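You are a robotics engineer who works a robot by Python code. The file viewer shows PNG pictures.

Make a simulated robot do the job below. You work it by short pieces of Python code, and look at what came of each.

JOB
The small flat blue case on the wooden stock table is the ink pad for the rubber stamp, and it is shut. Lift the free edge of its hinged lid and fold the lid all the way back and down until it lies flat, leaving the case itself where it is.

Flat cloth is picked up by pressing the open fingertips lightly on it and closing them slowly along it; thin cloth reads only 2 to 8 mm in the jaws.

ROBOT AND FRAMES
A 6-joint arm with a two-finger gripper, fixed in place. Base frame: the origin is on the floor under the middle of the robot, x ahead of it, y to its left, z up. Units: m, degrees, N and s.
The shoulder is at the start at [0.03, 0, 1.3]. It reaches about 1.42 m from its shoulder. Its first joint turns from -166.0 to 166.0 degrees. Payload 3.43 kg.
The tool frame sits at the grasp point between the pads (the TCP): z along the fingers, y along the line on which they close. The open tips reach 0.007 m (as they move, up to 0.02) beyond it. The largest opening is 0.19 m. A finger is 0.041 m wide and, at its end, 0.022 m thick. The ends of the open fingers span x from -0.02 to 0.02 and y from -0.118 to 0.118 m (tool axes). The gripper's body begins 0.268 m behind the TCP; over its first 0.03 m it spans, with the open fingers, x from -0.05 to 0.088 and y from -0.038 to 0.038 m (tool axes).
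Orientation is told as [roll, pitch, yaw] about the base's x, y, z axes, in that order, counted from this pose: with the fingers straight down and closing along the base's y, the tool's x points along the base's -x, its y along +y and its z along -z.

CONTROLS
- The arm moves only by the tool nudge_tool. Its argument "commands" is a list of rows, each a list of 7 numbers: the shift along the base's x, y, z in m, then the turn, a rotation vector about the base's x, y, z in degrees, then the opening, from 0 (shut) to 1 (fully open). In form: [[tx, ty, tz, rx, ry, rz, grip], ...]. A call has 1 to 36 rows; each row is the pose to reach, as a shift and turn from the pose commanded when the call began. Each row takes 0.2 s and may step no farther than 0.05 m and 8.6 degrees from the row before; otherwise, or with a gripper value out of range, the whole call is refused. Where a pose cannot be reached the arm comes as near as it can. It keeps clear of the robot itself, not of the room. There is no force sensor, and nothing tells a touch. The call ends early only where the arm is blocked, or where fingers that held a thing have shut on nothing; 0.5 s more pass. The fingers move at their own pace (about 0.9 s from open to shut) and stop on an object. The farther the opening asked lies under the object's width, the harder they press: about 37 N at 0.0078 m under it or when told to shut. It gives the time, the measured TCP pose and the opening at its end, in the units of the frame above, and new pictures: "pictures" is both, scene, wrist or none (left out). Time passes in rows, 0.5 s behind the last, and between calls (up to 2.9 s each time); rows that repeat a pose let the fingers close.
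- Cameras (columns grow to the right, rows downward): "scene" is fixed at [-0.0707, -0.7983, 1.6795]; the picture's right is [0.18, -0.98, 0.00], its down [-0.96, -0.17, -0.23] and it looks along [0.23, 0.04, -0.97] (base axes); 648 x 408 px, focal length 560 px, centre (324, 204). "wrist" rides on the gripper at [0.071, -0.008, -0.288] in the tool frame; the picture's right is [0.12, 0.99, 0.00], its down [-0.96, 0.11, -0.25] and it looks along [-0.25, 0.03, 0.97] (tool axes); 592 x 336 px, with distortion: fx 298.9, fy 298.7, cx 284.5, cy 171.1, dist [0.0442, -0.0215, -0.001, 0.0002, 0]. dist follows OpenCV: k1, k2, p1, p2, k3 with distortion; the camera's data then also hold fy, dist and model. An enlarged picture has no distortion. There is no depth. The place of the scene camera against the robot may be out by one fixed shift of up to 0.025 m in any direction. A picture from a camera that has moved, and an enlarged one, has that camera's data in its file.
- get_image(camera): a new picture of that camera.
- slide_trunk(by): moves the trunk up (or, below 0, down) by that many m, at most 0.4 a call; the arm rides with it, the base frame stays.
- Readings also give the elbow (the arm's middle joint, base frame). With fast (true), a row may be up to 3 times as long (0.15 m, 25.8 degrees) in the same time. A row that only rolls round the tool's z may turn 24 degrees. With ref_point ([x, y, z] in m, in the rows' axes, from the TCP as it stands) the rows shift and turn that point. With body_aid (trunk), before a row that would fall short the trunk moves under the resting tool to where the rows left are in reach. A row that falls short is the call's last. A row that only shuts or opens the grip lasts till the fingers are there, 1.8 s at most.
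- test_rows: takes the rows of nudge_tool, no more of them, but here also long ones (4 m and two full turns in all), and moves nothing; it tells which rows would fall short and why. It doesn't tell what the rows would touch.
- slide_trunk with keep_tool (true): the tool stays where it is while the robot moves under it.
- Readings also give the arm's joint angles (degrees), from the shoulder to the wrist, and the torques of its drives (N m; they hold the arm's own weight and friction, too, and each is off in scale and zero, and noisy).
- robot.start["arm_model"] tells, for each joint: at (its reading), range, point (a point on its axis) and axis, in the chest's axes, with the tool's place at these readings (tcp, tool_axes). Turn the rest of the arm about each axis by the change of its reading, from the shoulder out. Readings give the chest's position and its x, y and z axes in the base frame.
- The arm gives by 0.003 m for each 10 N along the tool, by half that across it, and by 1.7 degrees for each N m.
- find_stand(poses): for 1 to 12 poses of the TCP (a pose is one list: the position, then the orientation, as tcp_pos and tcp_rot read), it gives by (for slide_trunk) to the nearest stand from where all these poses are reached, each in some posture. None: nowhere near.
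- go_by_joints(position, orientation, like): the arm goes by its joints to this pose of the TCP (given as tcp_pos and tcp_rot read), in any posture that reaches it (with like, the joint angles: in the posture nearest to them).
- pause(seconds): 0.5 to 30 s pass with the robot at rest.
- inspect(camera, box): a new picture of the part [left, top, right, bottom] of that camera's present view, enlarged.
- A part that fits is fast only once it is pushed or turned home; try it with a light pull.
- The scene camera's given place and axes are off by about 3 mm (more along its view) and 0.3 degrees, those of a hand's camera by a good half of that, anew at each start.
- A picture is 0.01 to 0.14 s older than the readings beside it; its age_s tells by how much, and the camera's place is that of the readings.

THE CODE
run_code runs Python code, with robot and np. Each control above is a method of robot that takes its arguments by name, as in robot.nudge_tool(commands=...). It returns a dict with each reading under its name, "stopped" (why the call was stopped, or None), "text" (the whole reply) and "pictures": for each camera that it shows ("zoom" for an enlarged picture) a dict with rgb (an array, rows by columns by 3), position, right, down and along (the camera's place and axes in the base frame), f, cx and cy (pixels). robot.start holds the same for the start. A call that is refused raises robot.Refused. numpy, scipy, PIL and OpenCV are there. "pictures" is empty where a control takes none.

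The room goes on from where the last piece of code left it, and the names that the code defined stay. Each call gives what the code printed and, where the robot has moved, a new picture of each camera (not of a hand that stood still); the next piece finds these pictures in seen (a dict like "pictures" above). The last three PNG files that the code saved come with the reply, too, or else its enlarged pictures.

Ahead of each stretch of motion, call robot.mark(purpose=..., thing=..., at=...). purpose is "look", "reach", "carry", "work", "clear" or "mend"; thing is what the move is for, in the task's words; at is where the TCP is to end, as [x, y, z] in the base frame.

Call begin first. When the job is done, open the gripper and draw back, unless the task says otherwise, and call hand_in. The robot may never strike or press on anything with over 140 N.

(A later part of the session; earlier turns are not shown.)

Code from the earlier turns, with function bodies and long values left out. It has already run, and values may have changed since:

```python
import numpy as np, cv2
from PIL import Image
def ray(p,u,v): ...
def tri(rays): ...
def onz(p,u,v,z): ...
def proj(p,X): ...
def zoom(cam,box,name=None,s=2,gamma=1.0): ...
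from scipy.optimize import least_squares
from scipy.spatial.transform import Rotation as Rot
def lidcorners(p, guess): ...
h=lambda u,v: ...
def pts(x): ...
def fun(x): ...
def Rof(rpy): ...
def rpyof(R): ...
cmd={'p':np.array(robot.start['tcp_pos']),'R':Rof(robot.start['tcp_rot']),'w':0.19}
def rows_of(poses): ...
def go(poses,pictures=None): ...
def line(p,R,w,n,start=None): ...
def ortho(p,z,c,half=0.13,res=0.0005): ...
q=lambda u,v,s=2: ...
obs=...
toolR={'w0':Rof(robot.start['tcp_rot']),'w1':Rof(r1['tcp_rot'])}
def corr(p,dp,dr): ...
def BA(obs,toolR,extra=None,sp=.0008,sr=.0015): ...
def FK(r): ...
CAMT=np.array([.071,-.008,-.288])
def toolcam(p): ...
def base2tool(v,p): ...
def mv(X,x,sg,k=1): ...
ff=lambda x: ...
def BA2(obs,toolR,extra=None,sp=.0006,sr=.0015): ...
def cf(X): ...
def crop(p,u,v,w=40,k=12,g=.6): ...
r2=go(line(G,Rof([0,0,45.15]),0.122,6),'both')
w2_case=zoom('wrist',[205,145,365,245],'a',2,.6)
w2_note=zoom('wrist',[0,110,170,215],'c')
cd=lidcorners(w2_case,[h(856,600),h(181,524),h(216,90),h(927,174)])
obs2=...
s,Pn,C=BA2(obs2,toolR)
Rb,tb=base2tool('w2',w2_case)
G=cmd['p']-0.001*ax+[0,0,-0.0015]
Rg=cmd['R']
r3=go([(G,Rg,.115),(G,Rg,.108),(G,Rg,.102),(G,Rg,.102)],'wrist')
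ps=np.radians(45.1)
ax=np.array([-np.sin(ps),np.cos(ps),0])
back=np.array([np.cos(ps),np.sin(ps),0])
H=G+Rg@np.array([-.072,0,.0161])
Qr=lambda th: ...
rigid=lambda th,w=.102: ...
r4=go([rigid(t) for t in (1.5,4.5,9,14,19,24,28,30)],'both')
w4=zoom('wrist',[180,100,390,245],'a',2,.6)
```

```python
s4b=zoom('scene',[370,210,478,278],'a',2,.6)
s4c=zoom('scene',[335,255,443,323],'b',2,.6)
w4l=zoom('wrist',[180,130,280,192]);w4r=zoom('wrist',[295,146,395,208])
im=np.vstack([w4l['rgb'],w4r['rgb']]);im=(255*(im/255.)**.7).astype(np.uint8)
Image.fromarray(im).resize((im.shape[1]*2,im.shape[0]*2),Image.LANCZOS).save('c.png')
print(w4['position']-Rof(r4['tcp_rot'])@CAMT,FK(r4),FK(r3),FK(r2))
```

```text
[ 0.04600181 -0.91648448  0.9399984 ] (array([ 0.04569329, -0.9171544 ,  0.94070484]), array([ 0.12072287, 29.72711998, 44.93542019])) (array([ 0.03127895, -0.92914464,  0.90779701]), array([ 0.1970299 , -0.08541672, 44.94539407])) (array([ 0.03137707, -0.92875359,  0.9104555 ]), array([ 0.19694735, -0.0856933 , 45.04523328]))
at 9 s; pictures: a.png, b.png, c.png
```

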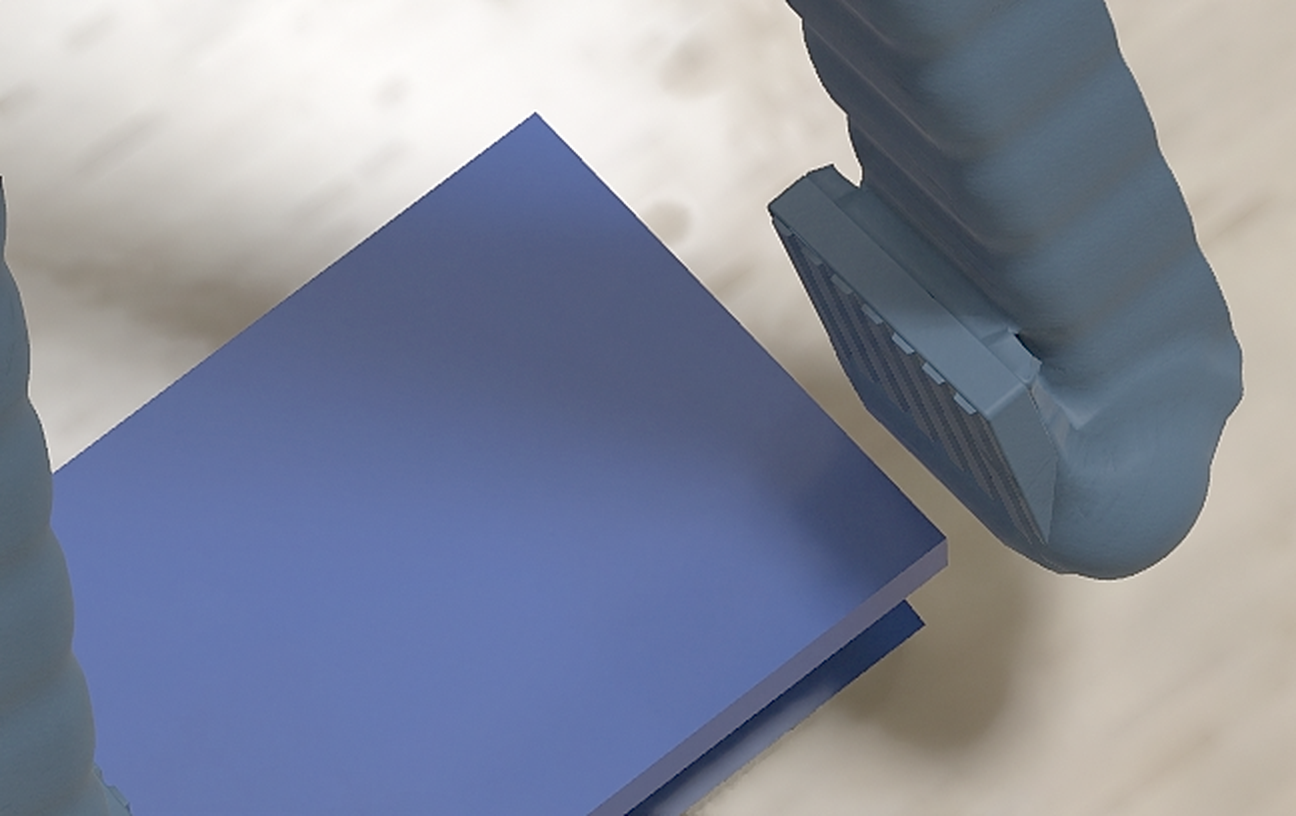

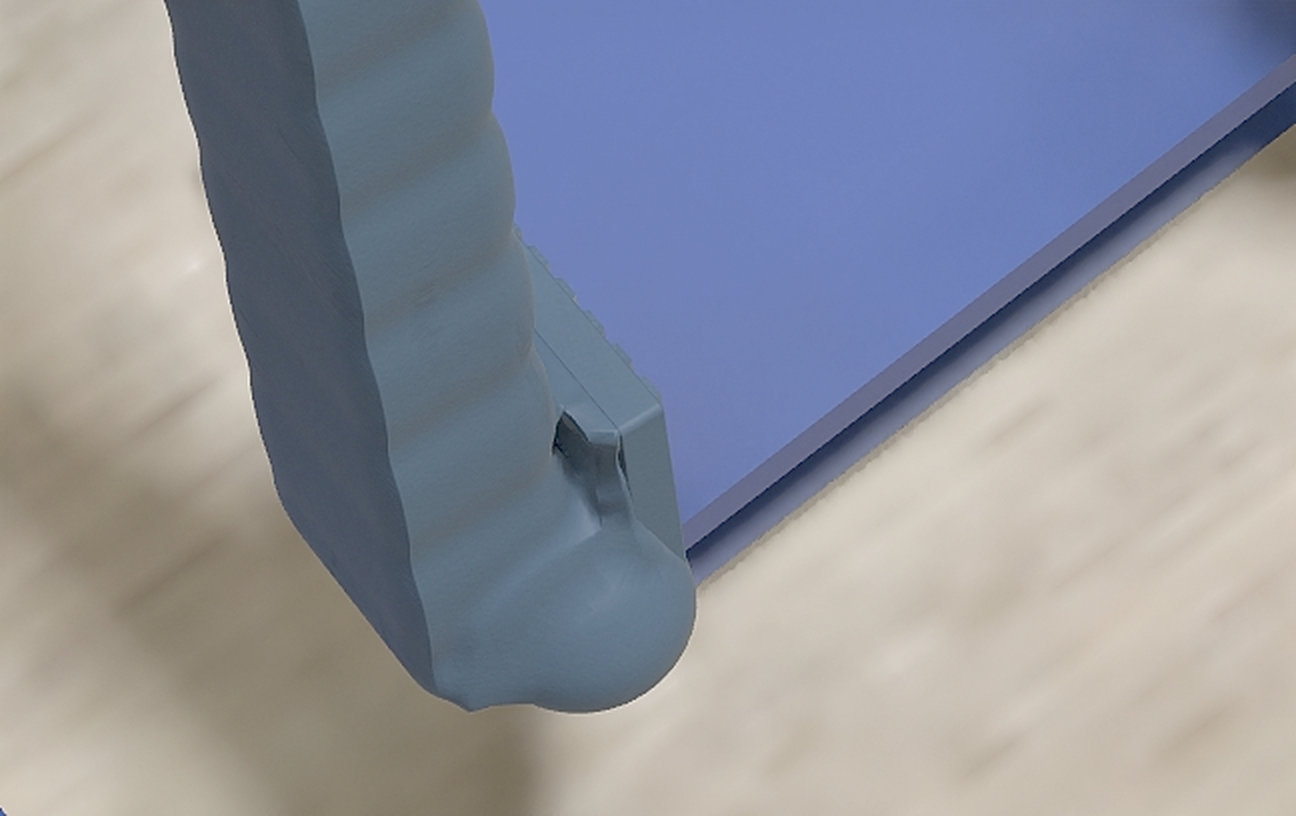

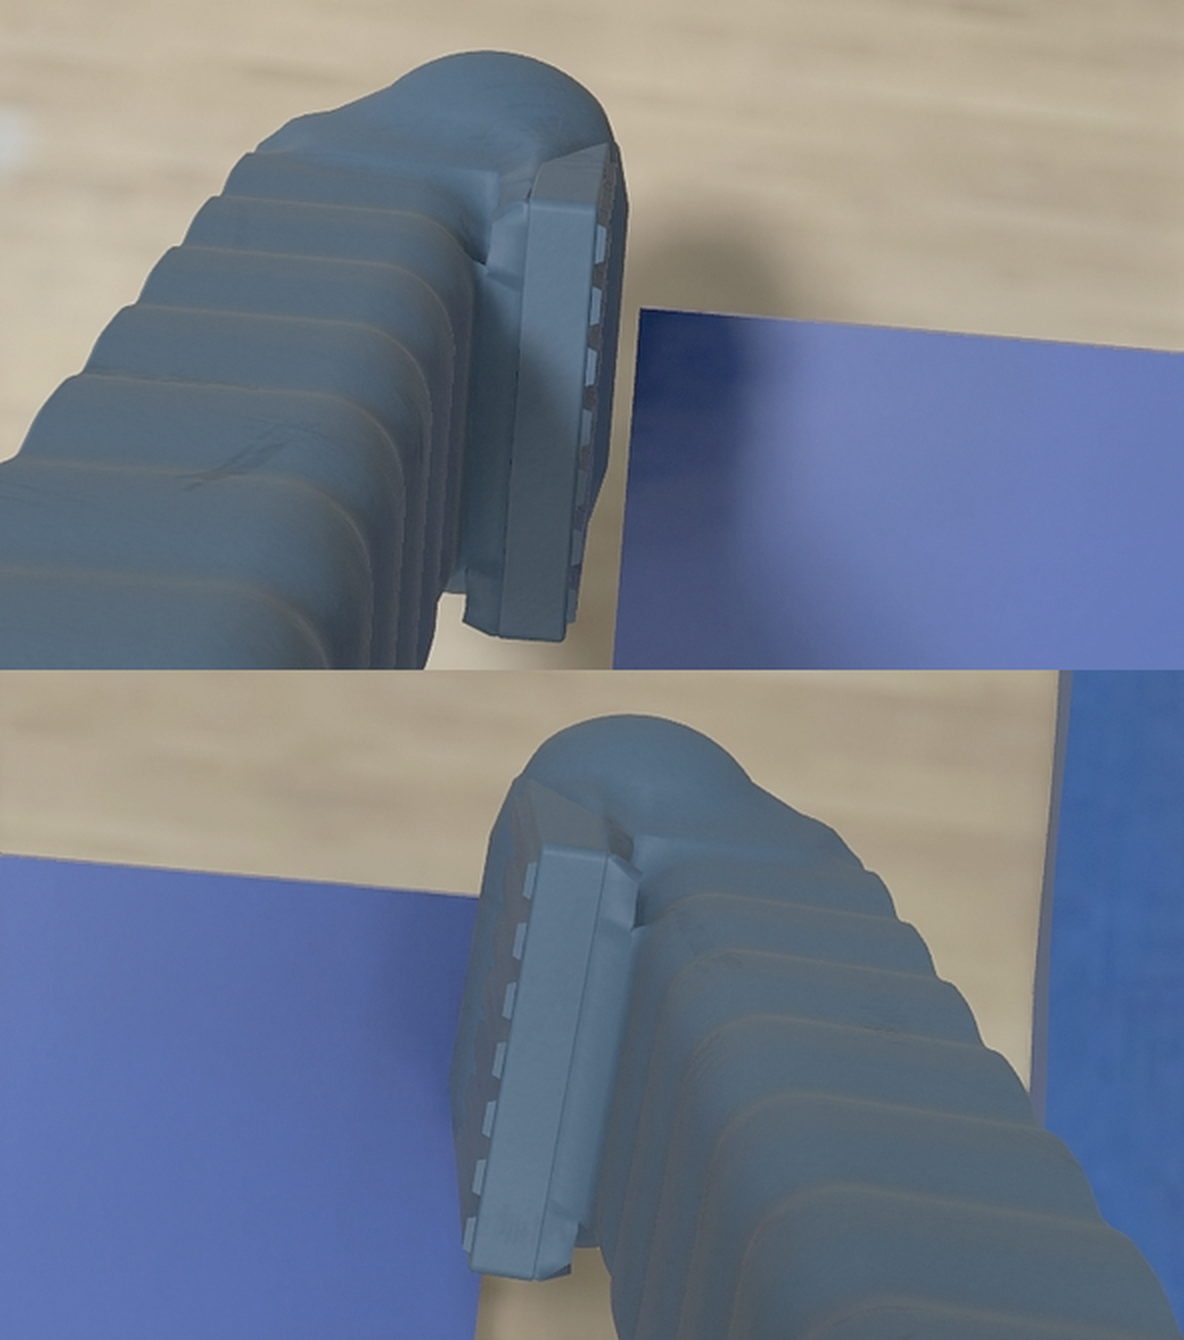

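```python
ZT=Pn['B0'][2];HZ=.0077;Wd=.110;Dp=.072;LT=.0077
H0=(Pn['B0']+Pn['B1'])/2+[0,0,HZ];print('hinge at start',H0)
def model(x):
    a=np.array([-np.sin(x[2]),np.cos(x[2]),0]);b=np.array([np.cos(x[2]),np.sin(x[2]),0]);Hc=np.array([x[0],x[1],ZT+HZ]);Q=Rot.from_rotvec(a*x[3]).as_matrix();up=np.array([0,0,1.]);P={}
    for i,(sa,sb) in enumerate([(1,0),(-1,0),(-1,-1),(1,-1)]):
        e=sa*a*Wd/2+sb*b*Dp
        P[f'L{i}']=Hc+Q@(e+up*LT);P[f'R{i}']=Hc+Q@e;P[f'S{i}']=Hc+e;P[f'B{i}']=Hc+e-up*HZ
    return P
def fit(ob,th0):
    f=lambda x:np.concatenate([proj(p,model(x)[n])[0]-q(*uv) for p,uv,n in ob])
    so=least_squares(f,[H0[0],H0[1],np.pi/4,np.radians(th0)]);x=so.x
    d=np.r_[x[:2]-H0[:2],0]
    print('hinge',x[:2].round(4),'shift(ax,back)',round(d@ax,4),round(d@back,4),'yaw',np.degrees(x[2]).round(2),'lid',np.degrees(x[3]).round(1),so.fun.round(1));return x
x4=fit([(C('s',s4b),(535,112),'L1'),(C('s',s4b),(947,538),'L2'),(C('s',s4b),(947,566),'R2'),(C('s',s4b),(925,624),'S2')],20)
def wc(p,r):
    R=Rof(r['tcp_rot']);return corr(p,R@s.x[6:9],R@s.x[9:12])
x4w=fit([(wc(w4,r4),(360,271),'L2'),(wc(w4,r4),(337,580),'L1'),(wc(w4,r4),(806,616),'L0')],20)
def b2t(p,r):
    c=wc(p,r);t=toolcam(p)
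    R=np.stack([c[k] for k in('right','down','along')],1)@np.stack([t[k] for k in('right','down','along')],1).T
    return R,c['position']-R@t['position']
R4,t4=b2t(w4,r4);print(t4,rpyof(R4))
for nm,a,b in [('pad top front',(990,419),(598,203)),('pad top rear',(769,208),(563,640)),('pad low front',(1046,545),(608,141)),('pad top front outer',(1026,388),(530,198)),('notch',(1016,331),(486,264))]:
    X,e=tri([ray(C('s',s4b),*q(*a)),ray(wc(w4l,r4),*q(*b))]);print(nm,(R4.T@(X-t4)).round(4),np.round(e,4))
for n,X in model(x4).items():print(n,(R4.T@(X-t4)).round(4))
```

```text
hinge at start [ 0.08331878 -0.88003875  0.89086515]
hinge [ 0.0794 -0.8764] shift(ax,back) 0.0054 -0.0002 yaw 46.94 lid 19.6 [-0.1 -0.1 -0.3  0.1  0.1 -0.1  0.2  0.1]
hinge [ 0.0797 -0.8736] shift(ax,back) 0.0072 0.002 yaw 46.79 lid 20.1 [-0.2 -0.4 -0.3  0.2  0.5  0.2]
[ 0.04543609 -0.91633564  0.94009806] [ 0.05787685 29.8644342  44.85120815]
pad top front [ 0.0184 -0.05   -0.026 ] [0.0012 0.0012]
pad top rear [-0.0198 -0.0501 -0.025 ] [0.0012 0.0012]
pad low front [ 0.0183 -0.0539  0.0029] [0.001 0.001]
pad top front outer [ 0.018  -0.0553 -0.0262] [0.001 0.001]
notch [ 0.0125 -0.0585 -0.0276] [0.0012 0.0012]
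L0 [-0.0667  0.0595  0.0102]
R0 [-0.0681  0.0594  0.0177]
S0 [-0.0681  0.0594  0.0177]
B0 [-0.0719  0.0593  0.0244]
L1 [-0.0702 -0.0505  0.0081]
R1 [-0.0716 -0.0506  0.0156]
S1 [-0.0716 -0.0506  0.0156]
B1 [-0.0754 -0.0506  0.0223]
L2 [ 0.0006 -0.053   0.0209]
R2 [-0.0008 -0.0531  0.0285]
S2 [-0.0092 -0.0532  0.0515]
B2 [-0.013  -0.0532  0.0581]
L3 [0.0041 0.057  0.023 ]
R3 [0.0027 0.0569 0.0306]
S3 [-0.0057  0.0567  0.0536]
B3 [-0.0095  0.0567  0.0602]
at 9 s; pictures: none, as the robot has not moved
```

```python
cmd['p']=np.array([0.0452,-0.9187,0.9403]);cmd['R']=Rof([0.05,29.85,44.95]);cmd['w']=.102
m=model(x4);A=(m['L2']+m['L3'])/2
R5=Rof([0,5,46.85]);At=np.array([.004,0,-.010]);G5=A-R5@At;print(A,G5)
P=line(G5,R5,.128,8)
p0=cmd['p'].copy();PP=[]
for i,(p,R,w) in enumerate(P):
    t=np.clip((i+1-2)/6,0,1);p=p.copy();p[2]=p0[2]+(G5[2]-p0[2])*t*t*(3-2*t);PP.append((p,R,.130))
robot.mark(purpose='mend',thing='free edge of the ink pad lid',at=G5.tolist())
r5=go(PP+[(G5,R5,.119),(G5,R5,.109),(G5,R5,.109)],'both')
w5=zoom('wrist',[180,110,390,255],'a',2,.6)
s5=zoom('scene',[335,215,470,330],'b',2,.6)
```

```text
[ 0.03480477 -0.92405747  0.92222133] [ 0.03693393 -0.92178617  0.91191076]
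time: 12.2
tcp_pos: [0.0366, -0.9188, 0.9117]
tcp_rot: [0.3, 4.8, 47.0]
gripper_width: 0.1108
joint angles: [88.0, 60.6, 0.0, 65.1, -4.6, 50.9, -132.1]
joint torques: [-0.24, -56.04, -0.37, -14.42, -0.44, 0.25, -0.01]
elbow: [0.0477, -0.5184, 1.5401]
joints allow a turn about the tool's z of: [300.0, -40.0]
trunk travel left (down, up): [-0.277, 0.163]
chest position: [0.0004, -0.0, 1.3003]
chest axes: [[1.0, 0.0, -0.0001], [0.0, 1.0, 0.0001], [0.0001, -0.0001, 1.0]]
cmd [ 0.0369 -0.9218  0.9119] [ 0.    5.   46.85] 0.109
at 12 s; pictures: scene, wrist, a.png, b.png
```

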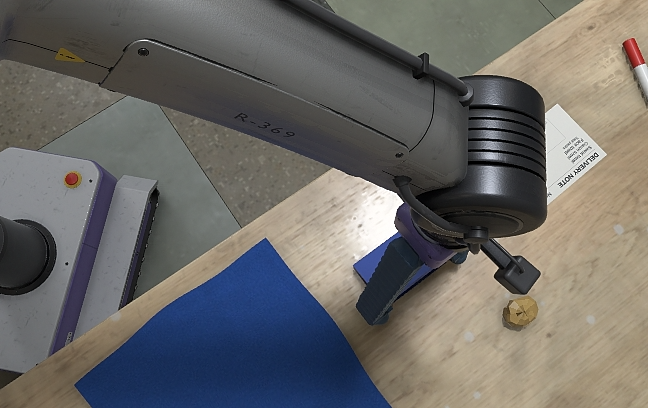

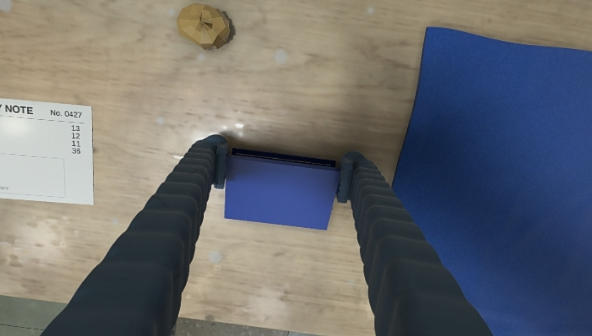

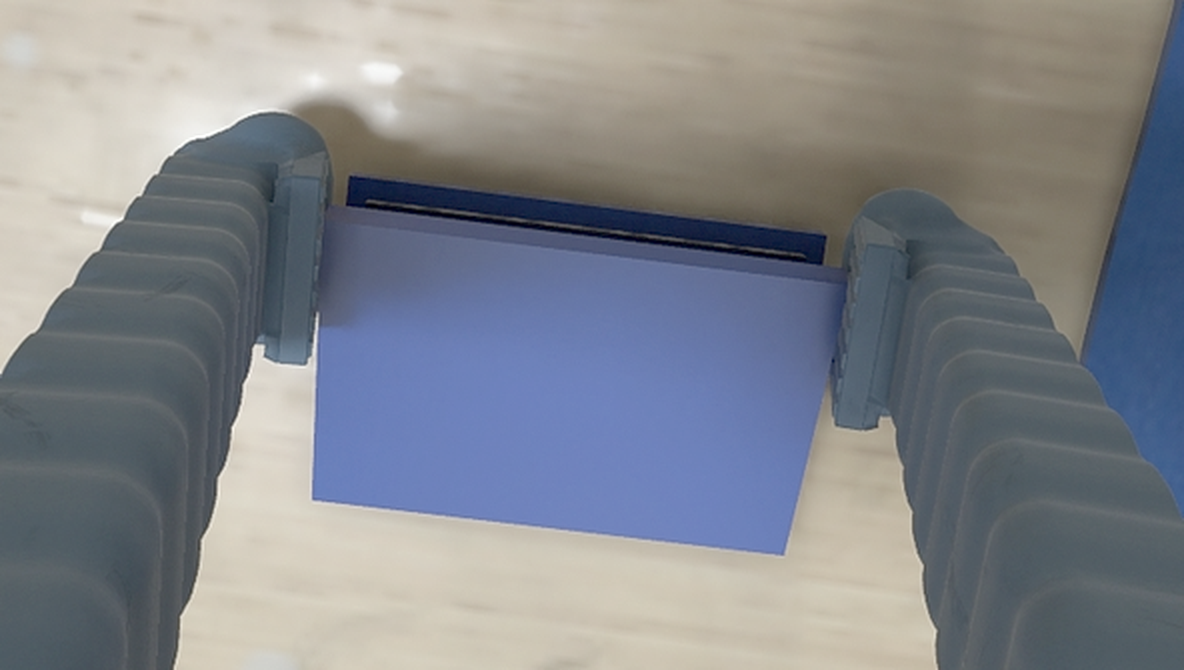

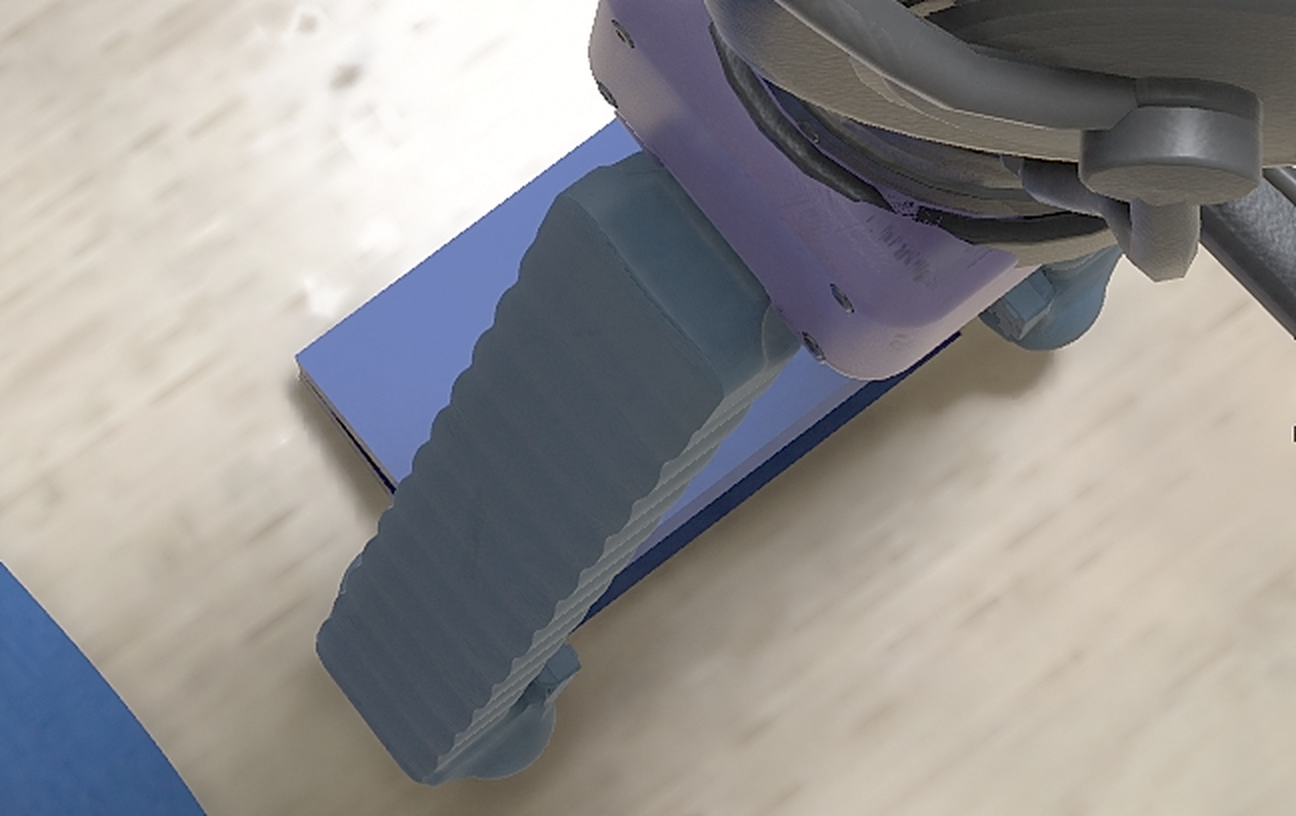

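```python
def resid(P,ob):
    r=[]
    for p,uv,n in ob:
        if isinstance(n,str): r+=list(proj(p,P[n])[0]-q(*uv))
        else:
            a,b=proj(p,[P[n[0]],P[n[1]]]);t=(b-a)/np.linalg.norm(b-a);d=np.array(q(*uv))-a;r.append(t[0]*d[1]-t[1]*d[0])
    return np.array(r)
def fit(ob,th0):
    so=least_squares(lambda x:resid(model(x),ob),[H0[0],H0[1],np.pi/4,np.radians(th0)]);x=so.x
    d=np.r_[x[:2]-H0[:2],0]
    print('hinge',x[:2].round(4),'shift(ax,back)',round(d@ax,4),round(d@back,4),'yaw',np.degrees(x[2]).round(2),'lid',np.degrees(x[3]).round(1),so.fun.round(1));return x
c5=wc(w5,r5)
x5=fit([(c5,(312,499),'L1'),(c5,(784,555),'L0'),(c5,(400,230),('L2','L3')),(c5,(800,278),('L2','L3')),(c5,(350,175),'B2'),(c5,(826,235),'B3')],20)
R5m,t5=b2t(w5,r5);print(t5,rpyof(R5m),FK(r5))
for n in('L2','L3','S0','S1'):print(n,(R5m.T@(model(x5)[n]-t5)).round(4))
print(proj(C('s',s5),[model(x4)[n] for n in('L0','S2')])*2+.5)
```

```text
hinge [ 0.0807 -0.8741] shift(ax,back) 0.006 0.0024 yaw 46.62 lid 18.1 [ 0.2  0.7 -0.1  0.4  0.5 -0.3  2.2 -0.2 -2.4 -0.9]
[ 0.03862812 -0.91917112  0.91174684] [-0.01294359  4.95262051 46.92946766] (array([ 0.03655059, -0.91953685,  0.91463736]), array([ 0.04465052,  4.9840432 , 46.89345385]))
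L2 [ 0.0054 -0.0546 -0.0084]
L3 [ 0.0048  0.0554 -0.0085]
S0 [-0.0636  0.055   0.0154]
S1 [-0.063  -0.055   0.0155]
[[296.17543543 358.58627819]
 [964.42890741 333.41107467]]
at 12 s; pictures: none, as the robot has not moved
```

```python
Ht=np.array([-.0635,0,.0156]);Hs=G5+R5@Ht;print(Hs)
def swing(b,k,w=.109):
    R=Rof([0,b,46.85+(45.04-46.85)*k]);Hc=Hs+(H0-Hs)*k
    return (Hc-R@Ht,R,w)
bs=[6,8.5,12,16,20,24,28,32,35.5,38.5,40]
robot.mark(purpose='work',thing='ink pad lid',at=swing(90,1)[0].tolist())
r6=go([swing(b,(b-5)/55) for b in bs],'both')
w6=zoom('wrist',[180,110,390,255],'a',2,.6)
s6=zoom('scene',[335,210,470,320],'b',2,.6)
```

```text
[ 0.07926714 -0.87662697  0.89083573]
time: 14.9
tcp_pos: [0.054, -0.9049, 0.9437]
tcp_rot: [0.2, 40.2, 45.8]
gripper_width: 0.1108
joint angles: [73.5, 53.0, 0.0, 95.8, -77.3, 35.3, -51.7]
joint torques: [-1.61, -48.6, 0.34, -10.33, -0.79, 1.23, 0.0]
elbow: [0.1662, -0.4626, 1.6098]
joints allow a turn about the tool's z of: [220.0, -120.0]
trunk travel left (down, up): [-0.277, 0.163]
chest position: [0.0005, -0.0002, 1.3003]
chest axes: [[1.0, 0.0, -0.0003], [0.0, 1.0, 0.0003], [0.0003, -0.0003, 1.0]]
cmd [ 0.0549 -0.9064  0.9436] [-0.  40.  45.7] 0.109
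at 15 s; pictures: scene, wrist, a.png, b.png
```

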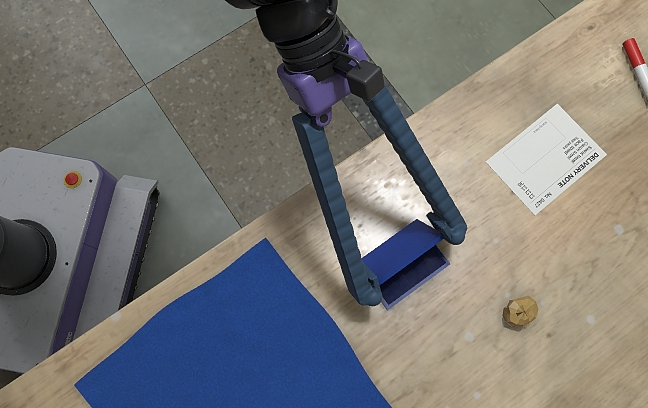

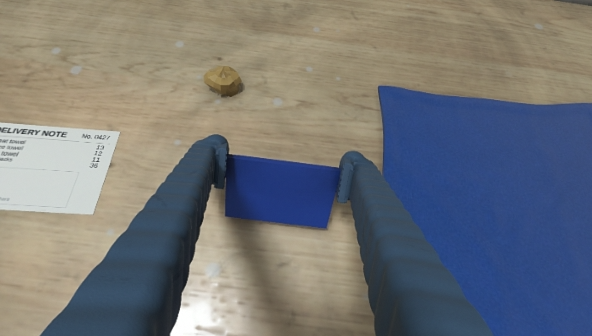

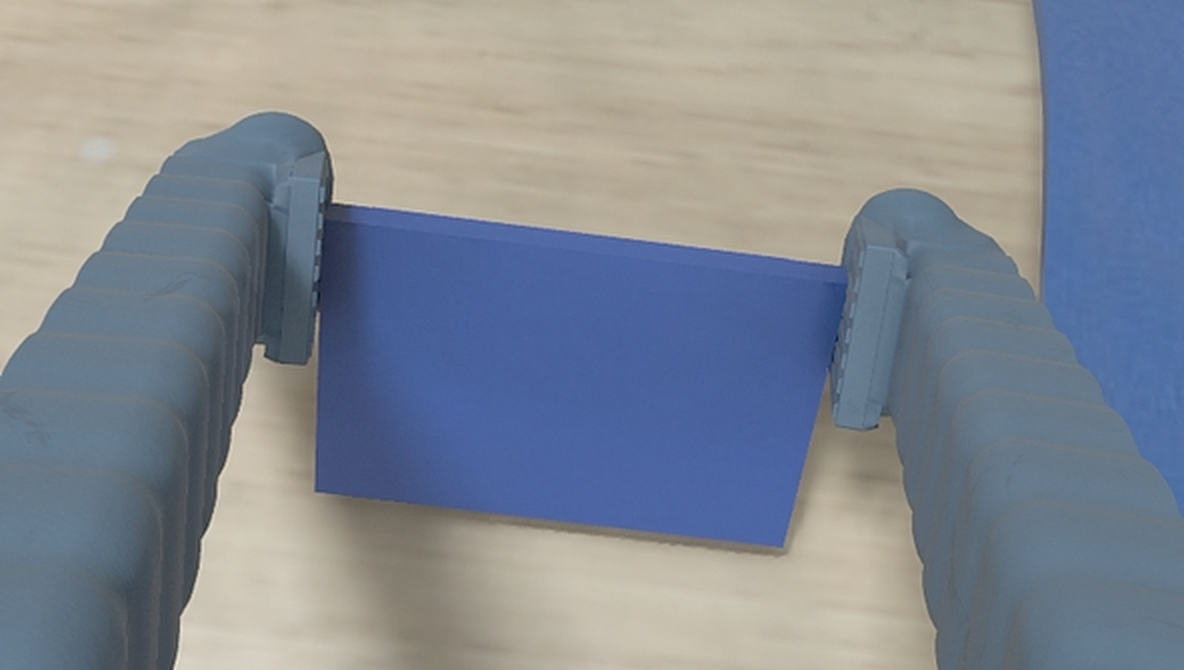

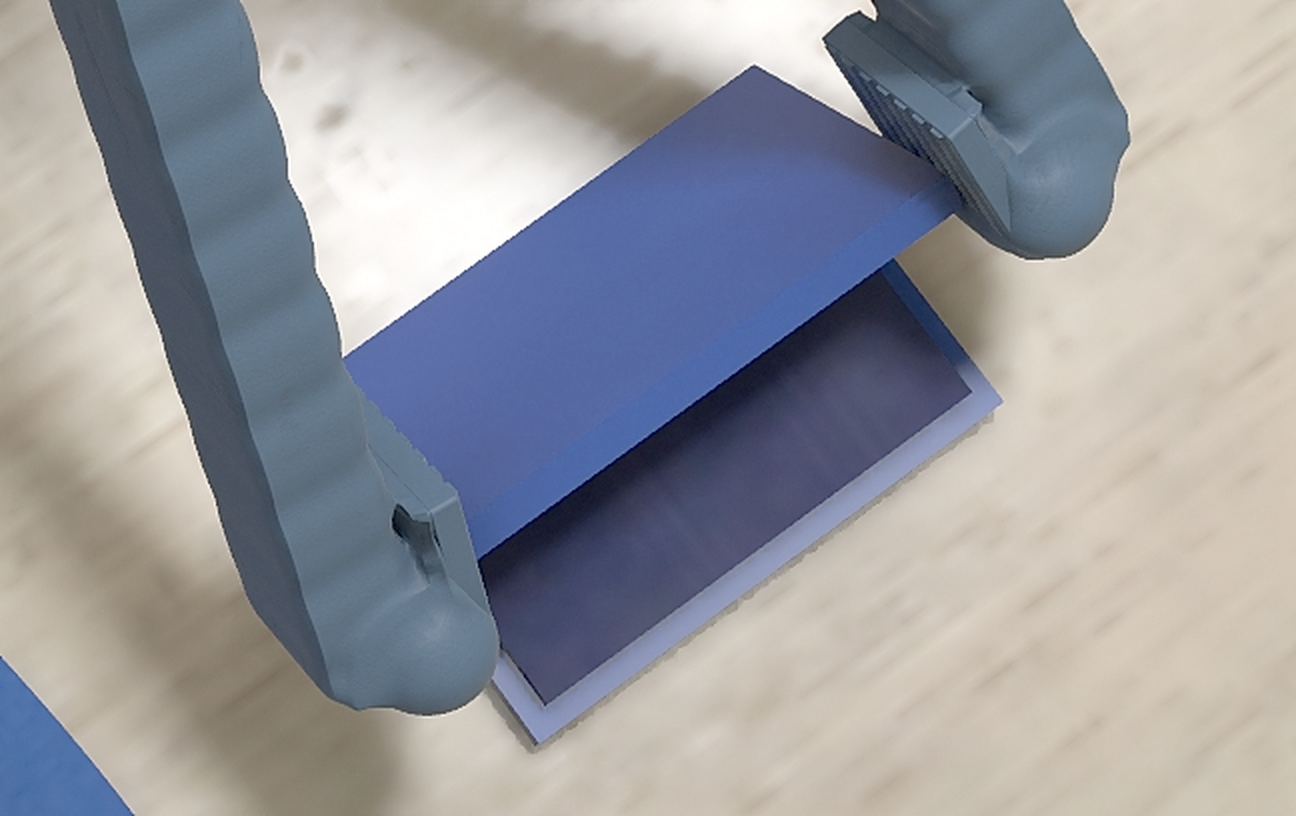

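```python
c=C('s',s6)
x6=fit([(c,(754,65),'L1'),(c,(1003,402),'S2'),(c,(539,743),'S3'),(c,(892,259),('R2','R3')),(c,(484,555),('R2','R3'))],55)
def lidtool(p,ob):
    t=toolcam(p)
    def P(x):
        Q=Rot.from_rotvec(x[3:]).as_matrix();o={}
        for i,(sa,sb) in enumerate([(1,1),(-1,1),(-1,0),(1,0)]):
            o[f'L{i}']=x[:3]+Q@[-sb*Dp,sa*Wd/2,0];o[f'R{i}']=x[:3]+Q@[-sb*Dp,sa*Wd/2,LT]
        return o
    so=least_squares(lambda x:np.r_[resid(P(x),[(t,uv,n) for uv,n in ob]),x[1]/.0005,x[3]/.01,(x[2]+.009)/.002],[.004,0,-.01,0,.25,0])
    o=P(so.x);print('A',so.x[:3].round(4),'rot',np.degrees(so.x[3:]).round(1),'hinge',((o['R0']+o['R1'])/2).round(4),so.fun.round(1));return o
lidtool(w5,[((312,499),'L1'),((784,555),'L0'),((400,230),('L2','L3')),((800,278),('L2','L3')),((318,340),('L1','L2')),((824,392),('L0','L3'))])
lidtool(w6,[((315,491),'L1'),((783,547),'L0'),((400,229),('L2','L3')),((800,279),('L2','L3')),((319,340),('L1','L2')),((823,392),('L0','L3'))])
print(robot.test_rows(commands=rows_of([swing(b,min(1,(b-5)/55)) for b in range(44,97,4)]))['text'])
```

```text
hinge [ 0.0794 -0.8816] shift(ax,back) 0.0017 -0.0039 yaw 45.59 lid 56.6 [ 0.   0.5  0.3 -0.4 -0.3 -0.  -0.   0. ]
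A [ 0.0053  0.0002 -0.0095] rot [-0.1 13.8  0.2] hinge [-0.0628  0.      0.0152] [ 0.1  0.3  0.1 -0.2  0.3 -0.3  0.2  0.4  0.4 -0.3 -0.2]
A [ 0.0053  0.0003 -0.0095] rot [-0.2 16.1  0.3] hinge [-0.0617  0.      0.0179] [-0.1  0.1 -0.  -0.1 -0.   0.1  0.1  0.3  0.5 -0.4 -0.3]
every row is in reach
at 15 s; pictures: scene, wrist
```

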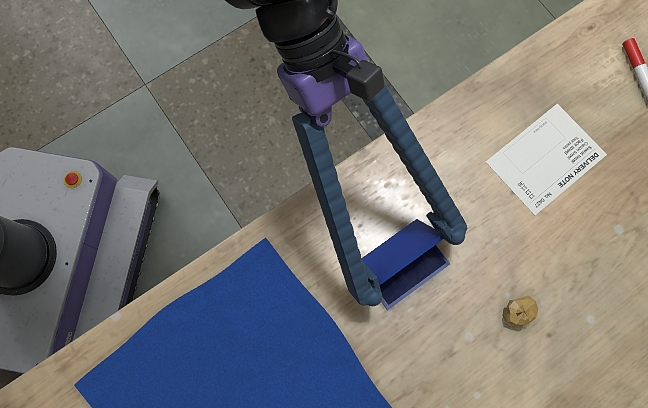

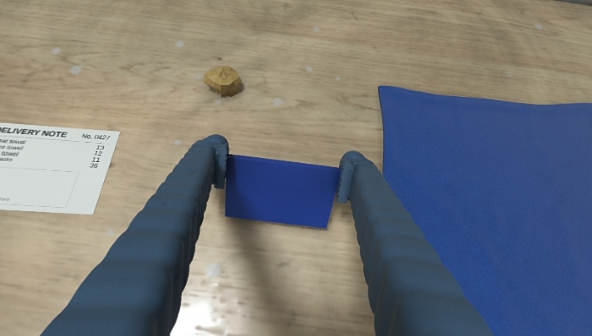

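```python
At=np.array([.0053,0,-.0095])
def held(th,b,Hc,yaw=45.04,w=.109):
    ps=np.radians(yaw);a=np.array([-np.sin(ps),np.cos(ps),0]);bk=np.array([np.cos(ps),np.sin(ps),0])
    A=Hc+Rot.from_rotvec(a*np.radians(th)).apply(-Dp*bk+[0,0,LT]);R=Rof([0,b,yaw])
    return (A-R@At,R,w)
Hnow=cmd['p']-held(56.1,40,np.zeros(3),45.7)[0];Hend=H0+.001*back+[0,0,-.001];print(Hnow,Hend)
tb_=[(57.5,41.4),(60.5,44.4),(64.5,48.4),(69,52.9),(73.5,57.4),(78,61.9),(82.5,66.4),(87,70.9),(91.5,75.4),(96,79.5),(100.5,83),(105,85.5),(109,87),(112,87.7),(114,88)]
P=[]
for i,(th,b) in enumerate(tb_):
    k=min(1,(th-56.1)/30);P.append(held(th,b,Hnow+(Hend-Hnow)*k,45.7+(45.1-45.7)*k))
robot.mark(purpose='work',thing='ink pad lid',at=P[-1][0].tolist())
r7=go(P,'both')
w7=zoom('wrist',[180,110,390,255],'a',2,.6)
s7=zoom('scene',[325,195,470,320],'b',2,.6)
```

```text
[ 0.07988669 -0.88080358  0.89025043] [ 0.08402465 -0.87933041  0.88986515]
time: 18.8
tcp_pos: [0.1005, -0.8602, 0.9474]
tcp_rot: [2.4, 87.6, 47.5]
gripper_width: 0.1108
joint angles: [57.3, 77.0, 0.0, 94.7, -102.0, 85.9, -8.2]
joint torques: [-0.83, -50.03, 0.92, -4.4, -0.6, 2.01, -0.43]
elbow: [0.3355, -0.4772, 1.3855]
joints allow a turn about the tool's z of: [180.0, -160.0]
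trunk travel left (down, up): [-0.277, 0.163]
chest position: [0.0009, -0.0, 1.3003]
chest axes: [[1.0, 0.0, -0.0005], [0.0, 1.0, 0.0002], [0.0005, -0.0002, 1.0]]
cmd [ 0.1031 -0.8602  0.9469] [ 0.  88.  45.1] 0.109
at 19 s; pictures: scene, wrist, a.png, b.png
```

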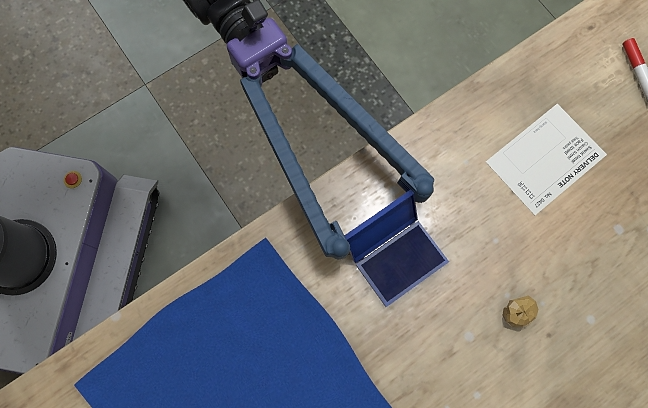

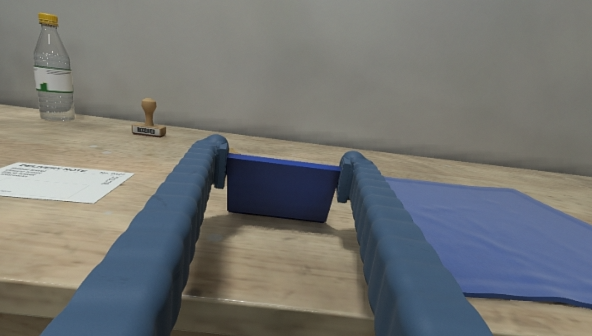

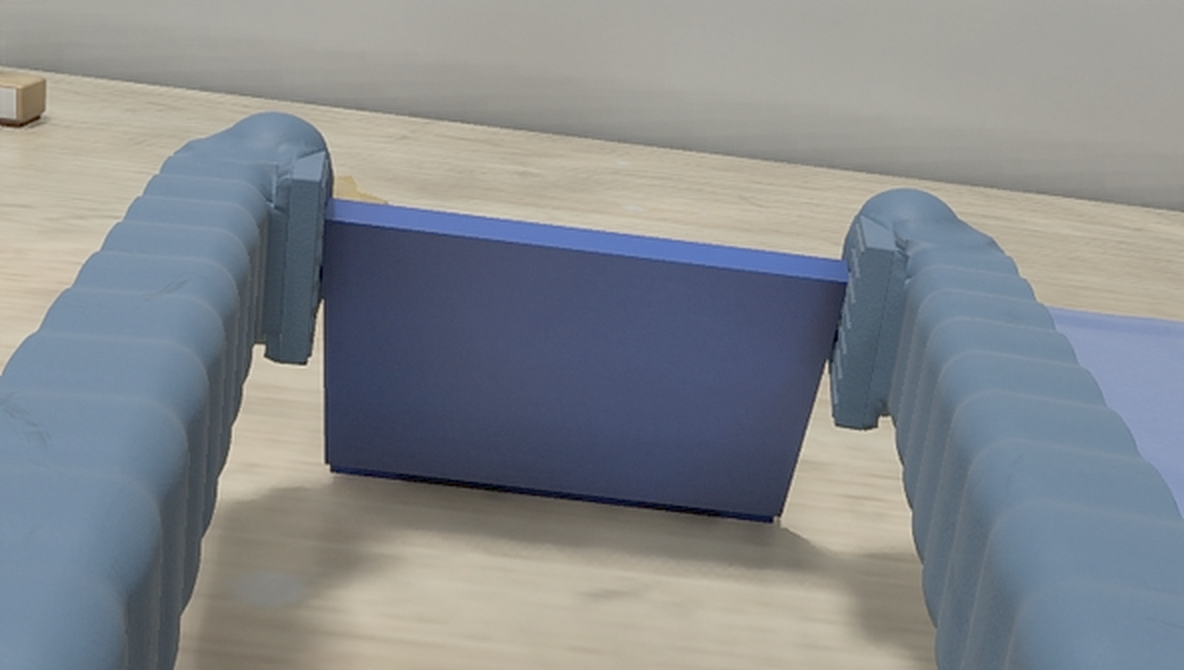

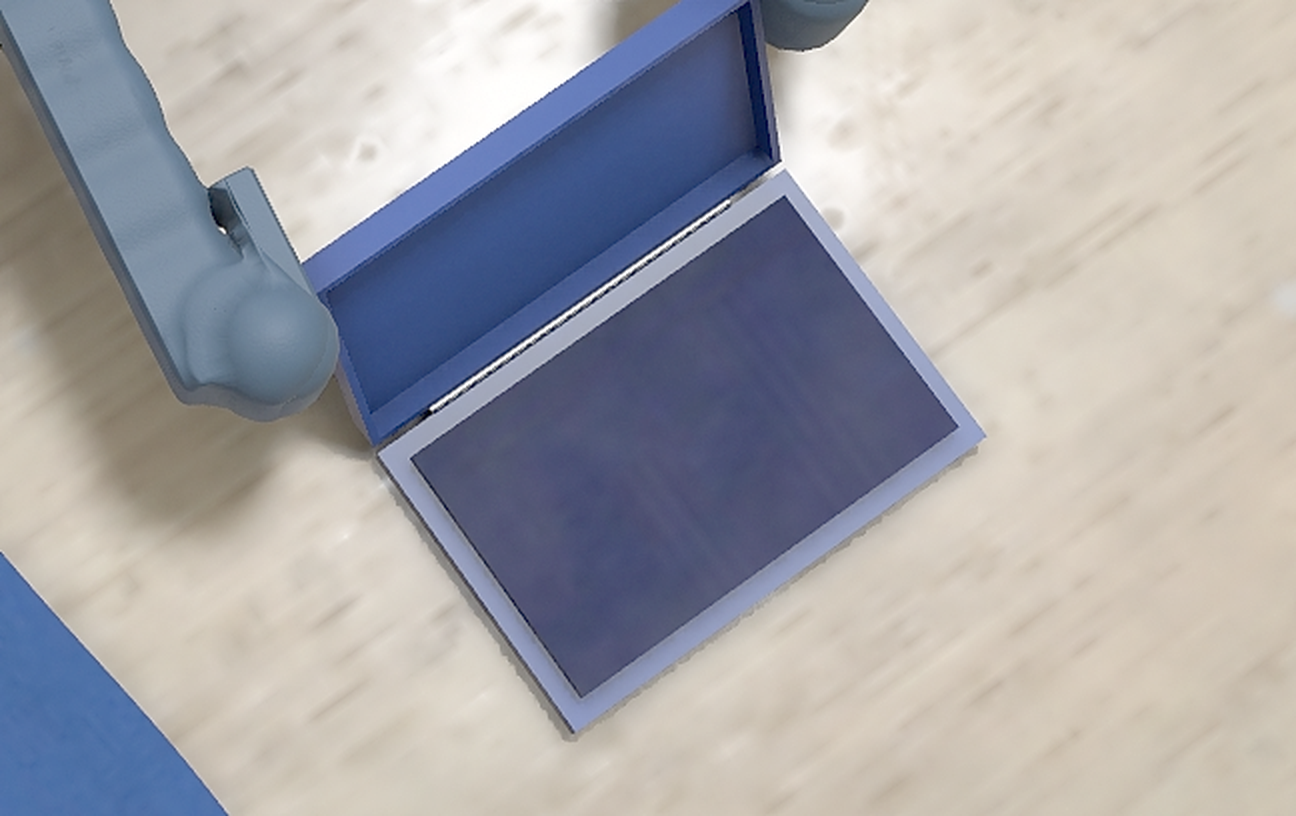

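```python
c=C('s',s7)
x7=fit([(c,(379,455),'S0'),(c,(785,169),'S1'),(c,(987,437),'S2'),(c,(576,732),'S3'),(c,(303,265),'L3'),(c,(319,293),'R3'),(c,(679,1),('L2','L3'))],114)
lidtool(w7,[((325,462),'L1'),((780,517),'L0'),((400,228),('L2','L3')),((800,277),('L2','L3')),((324,340),('L1','L2')),((815,392),('L0','L3')),((400,207),('R2','R3')),((800,255),('R2','R3'))])
tb_=[(115.5,87.3),(118,85.5),(121,82.5),(124,78.5),(127,74),(129.5,69),(132,64),(134.3,59),(136.5,54),(138.5,49),(140.3,44),(142,39.5),(143.4,35.5),(144.4,32),(145,30)]
P=[held(th,b,Hend,45.1) for th,b in tb_]
print(robot.test_rows(commands=rows_of(P))['text'])
print([round((p+R@[-.014,0,.007])[2]-.011-ZT,4) for p,R,w in P])
print([round((p+R@[-.0205,0,.017])[2]-ZT,4) for p,R,w in P])
```

```text
hinge [ 0.0834 -0.8805] shift(ax,back) -0.0004 -0.0002 yaw 44.89 lid 112.5 [ 0.1 -1.6  1.7 -0.8  1.3 -0.3  0.4 -0.3 -3.4  1.1 -0.8  0.2  1.7]
A [ 0.0052  0.0001 -0.008 ] rot [-0.3 23.6  0.1] hinge [-0.0577  0.0001  0.0278] [-0.2  0.4 -0.1 -0.5 -0.1 -0.   0.2 -0.4  0.3 -0.2  0.2 -0.5  0.5]
every row is in reach
[np.float64(0.0373), np.float64(0.0351), np.float64(0.0322), np.float64(0.0289), np.float64(0.0255), np.float64(0.0224), np.float64(0.0195), np.float64(0.0168), np.float64(0.0144), np.float64(0.0123), np.float64(0.0105), np.float64(0.009), np.float64(0.0078), np.float64(0.0071), np.float64(0.0068)]
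[np.float64(0.0414), np.float64(0.0389), np.float64(0.0354), np.float64(0.0315), np.float64(0.0275), np.float64(0.0238), np.float64(0.0202), np.float64(0.0171), np.float64(0.0142), np.float64(0.0118), np.float64(0.0098), np.float64(0.0081), np.float64(0.0069), np.float64(0.0062), np.float64(0.0058)]
at 19 s; pictures: scene, wrist
```

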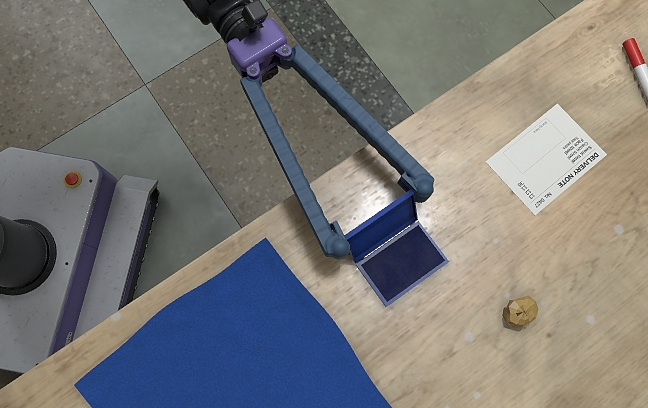

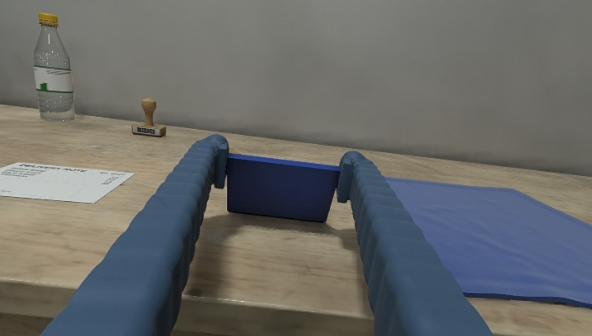

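```python
robot.mark(purpose='work',thing='ink pad lid',at=P[-1][0].tolist())
r8=go(P,'both')
w8=zoom('wrist',[170,70,400,235],'a',2,.6)
s8=zoom('scene',[305,160,470,320],'b',2,.6)
```

```text
time: 22.3
tcp_pos: [0.1272, -0.8321, 0.9129]
tcp_rot: [0.2, 29.9, 44.9]
gripper_width: 0.1097
joint angles: [70.5, 51.1, 0.0, 98.4, -60.2, 31.3, -62.5]
joint torques: [-0.9, -48.77, -0.19, -10.9, -0.82, 0.49, -0.05]
elbow: [0.1883, -0.4432, 1.6224]
joints allow a turn about the tool's z of: [230.0, -110.0]
trunk travel left (down, up): [-0.277, 0.163]
chest position: [0.0008, -0.0, 1.3003]
chest axes: [[1.0, 0.0, -0.0005], [0.0, 1.0, 0.0001], [0.0005, -0.0001, 1.0]]
cmd [ 0.1287 -0.8345  0.914 ] [-0.  30.  45.1] 0.109
at 22 s; pictures: scene, wrist, a.png, b.png
```

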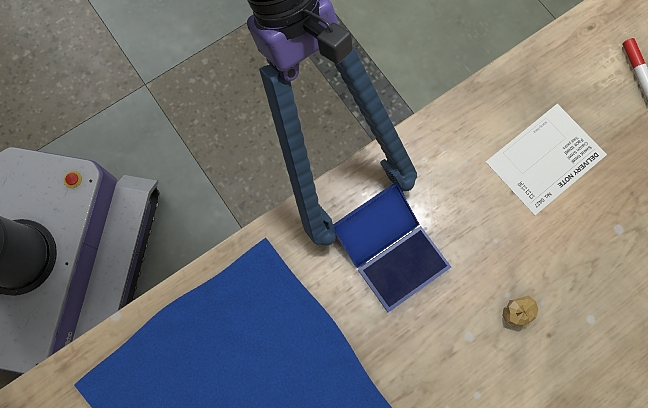

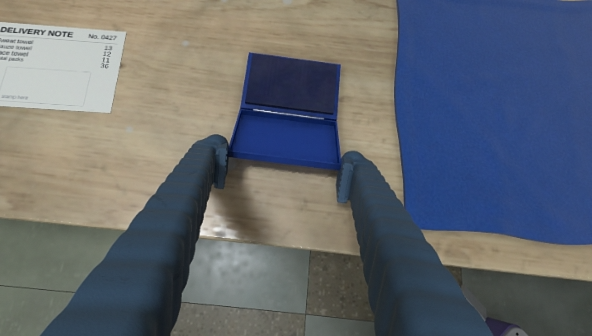

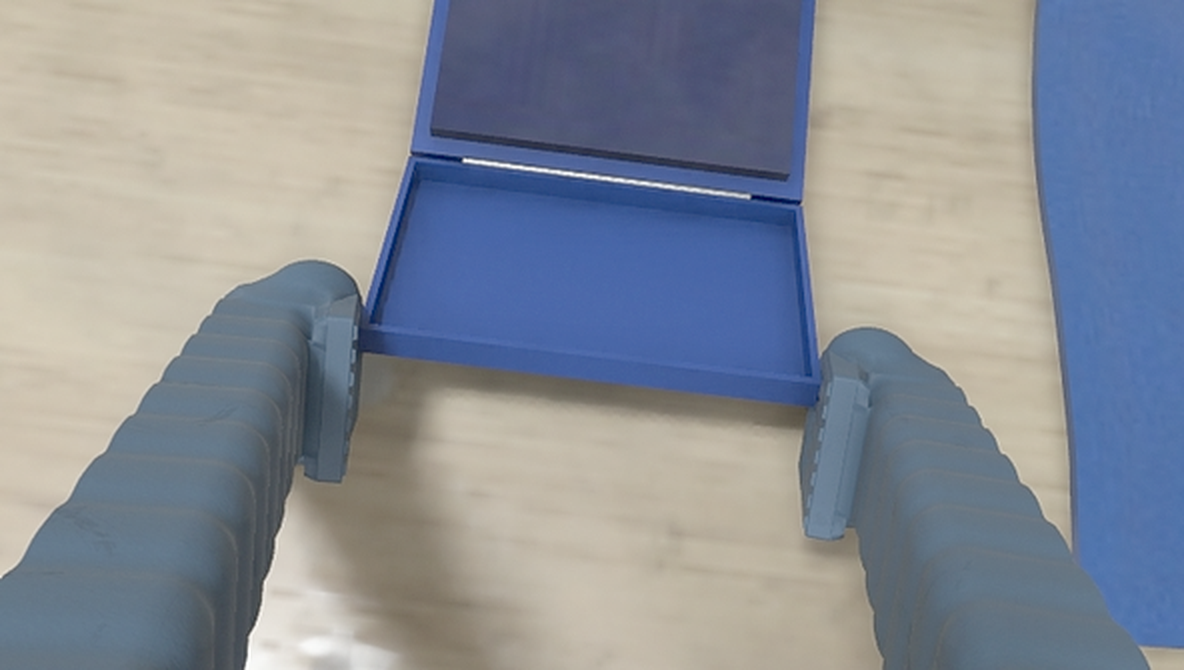

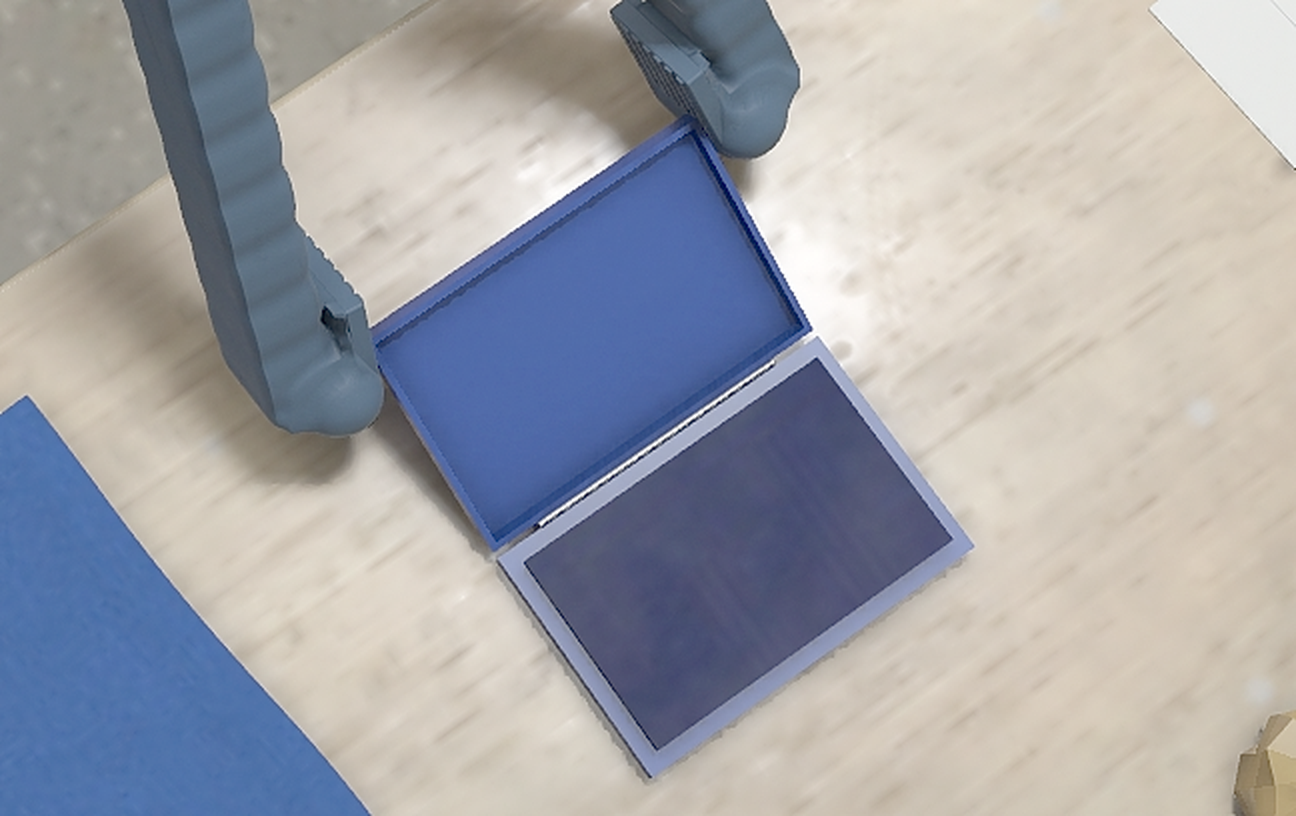

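```python
HO=.001
def model(x):
    a=np.array([-np.sin(x[2]),np.cos(x[2]),0]);b=np.array([np.cos(x[2]),np.sin(x[2]),0]);Hc=np.array([x[0],x[1],ZT+HZ]);Q=Rot.from_rotvec(a*x[3]).as_matrix();up=np.array([0,0,1.]);P={}
    for i,(sa,sb) in enumerate([(1,0),(-1,0),(-1,-1),(1,-1)]):
        e=sa*a*Wd/2+sb*b*Dp
        P[f'L{i}']=Hc+HO*b+Q@(e-HO*b+up*LT);P[f'R{i}']=Hc+HO*b+Q@(e-HO*b);P[f'S{i}']=Hc+e;P[f'B{i}']=Hc+e-up*HZ
    return P
c=C('s',s8)
x8=fit([(c,(499,559),'S0'),(c,(818,337),'S1'),(c,(974,546),'S2'),(c,(652,776),'S3'),(c,(689,114),'L2'),(c,(699,126),'R2'),(c,(812,329),'R1'),(c,(494,548),'R0'),(c,(372,329),('L2','L3'))],145)
c=wc(w8,r8)
x8w=fit([(c,(411,151),'S1'),(c,(802,201),'S0'),(c,(365,323),'R2'),(c,(819,381),'R3'),(c,(815,405),'L3'),(c,(364,351),('L2','L3'))],145)
R8,t8=b2t(w8,r8);print(t8,rpyof(R8))
for n in('L2','L3','R2','R3'):print(n,(R8.T@(model(x8w)[n]-t8)).round(4),(cmd['R'].T@(model(x8)[n]-cmd['p'])).round(4),model(x8)[n].round(4))
```

```text
hinge [ 0.0764 -0.8838] shift(ax,back) 0.0022 -0.0076 yaw 44.9 lid 147.9 [-1.1 -0.2 -0.6 -0.9  0.3  0.2 -0.1  1.   0.1  0.1  1.1 -3.2  0.6  0.3 -0.5  2.4  0.3]
hinge [ 0.0767 -0.8815] shift(ax,back) 0.0037 -0.0057 yaw 44.83 lid 150.2 [ 0.  -0.7  0.8 -0.7 -3.1  1.   2.2  0.5  0.3 -0.1  0.6]
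[ 0.12734702 -0.83182284  0.914115  ] [ 0.12654012 29.87075173 45.03987473]
L2 [ 0.0057 -0.0545 -0.0042] [ 0.009  -0.053  -0.0054] [ 0.1627 -0.8756  0.9232]
L3 [ 0.0054  0.0555 -0.0041] [ 0.0087  0.057  -0.0056] [ 0.085  -0.7977  0.9232]
R2 [ 0.0124 -0.0545 -0.0081] [ 0.0158 -0.053  -0.009 ] [ 0.1598 -0.8785  0.9297]
R3 [ 0.012   0.0555 -0.008 ] [ 0.0155  0.057  -0.0092] [ 0.0821 -0.8005  0.9297]
at 22 s; pictures: none, as the robot has not moved
```

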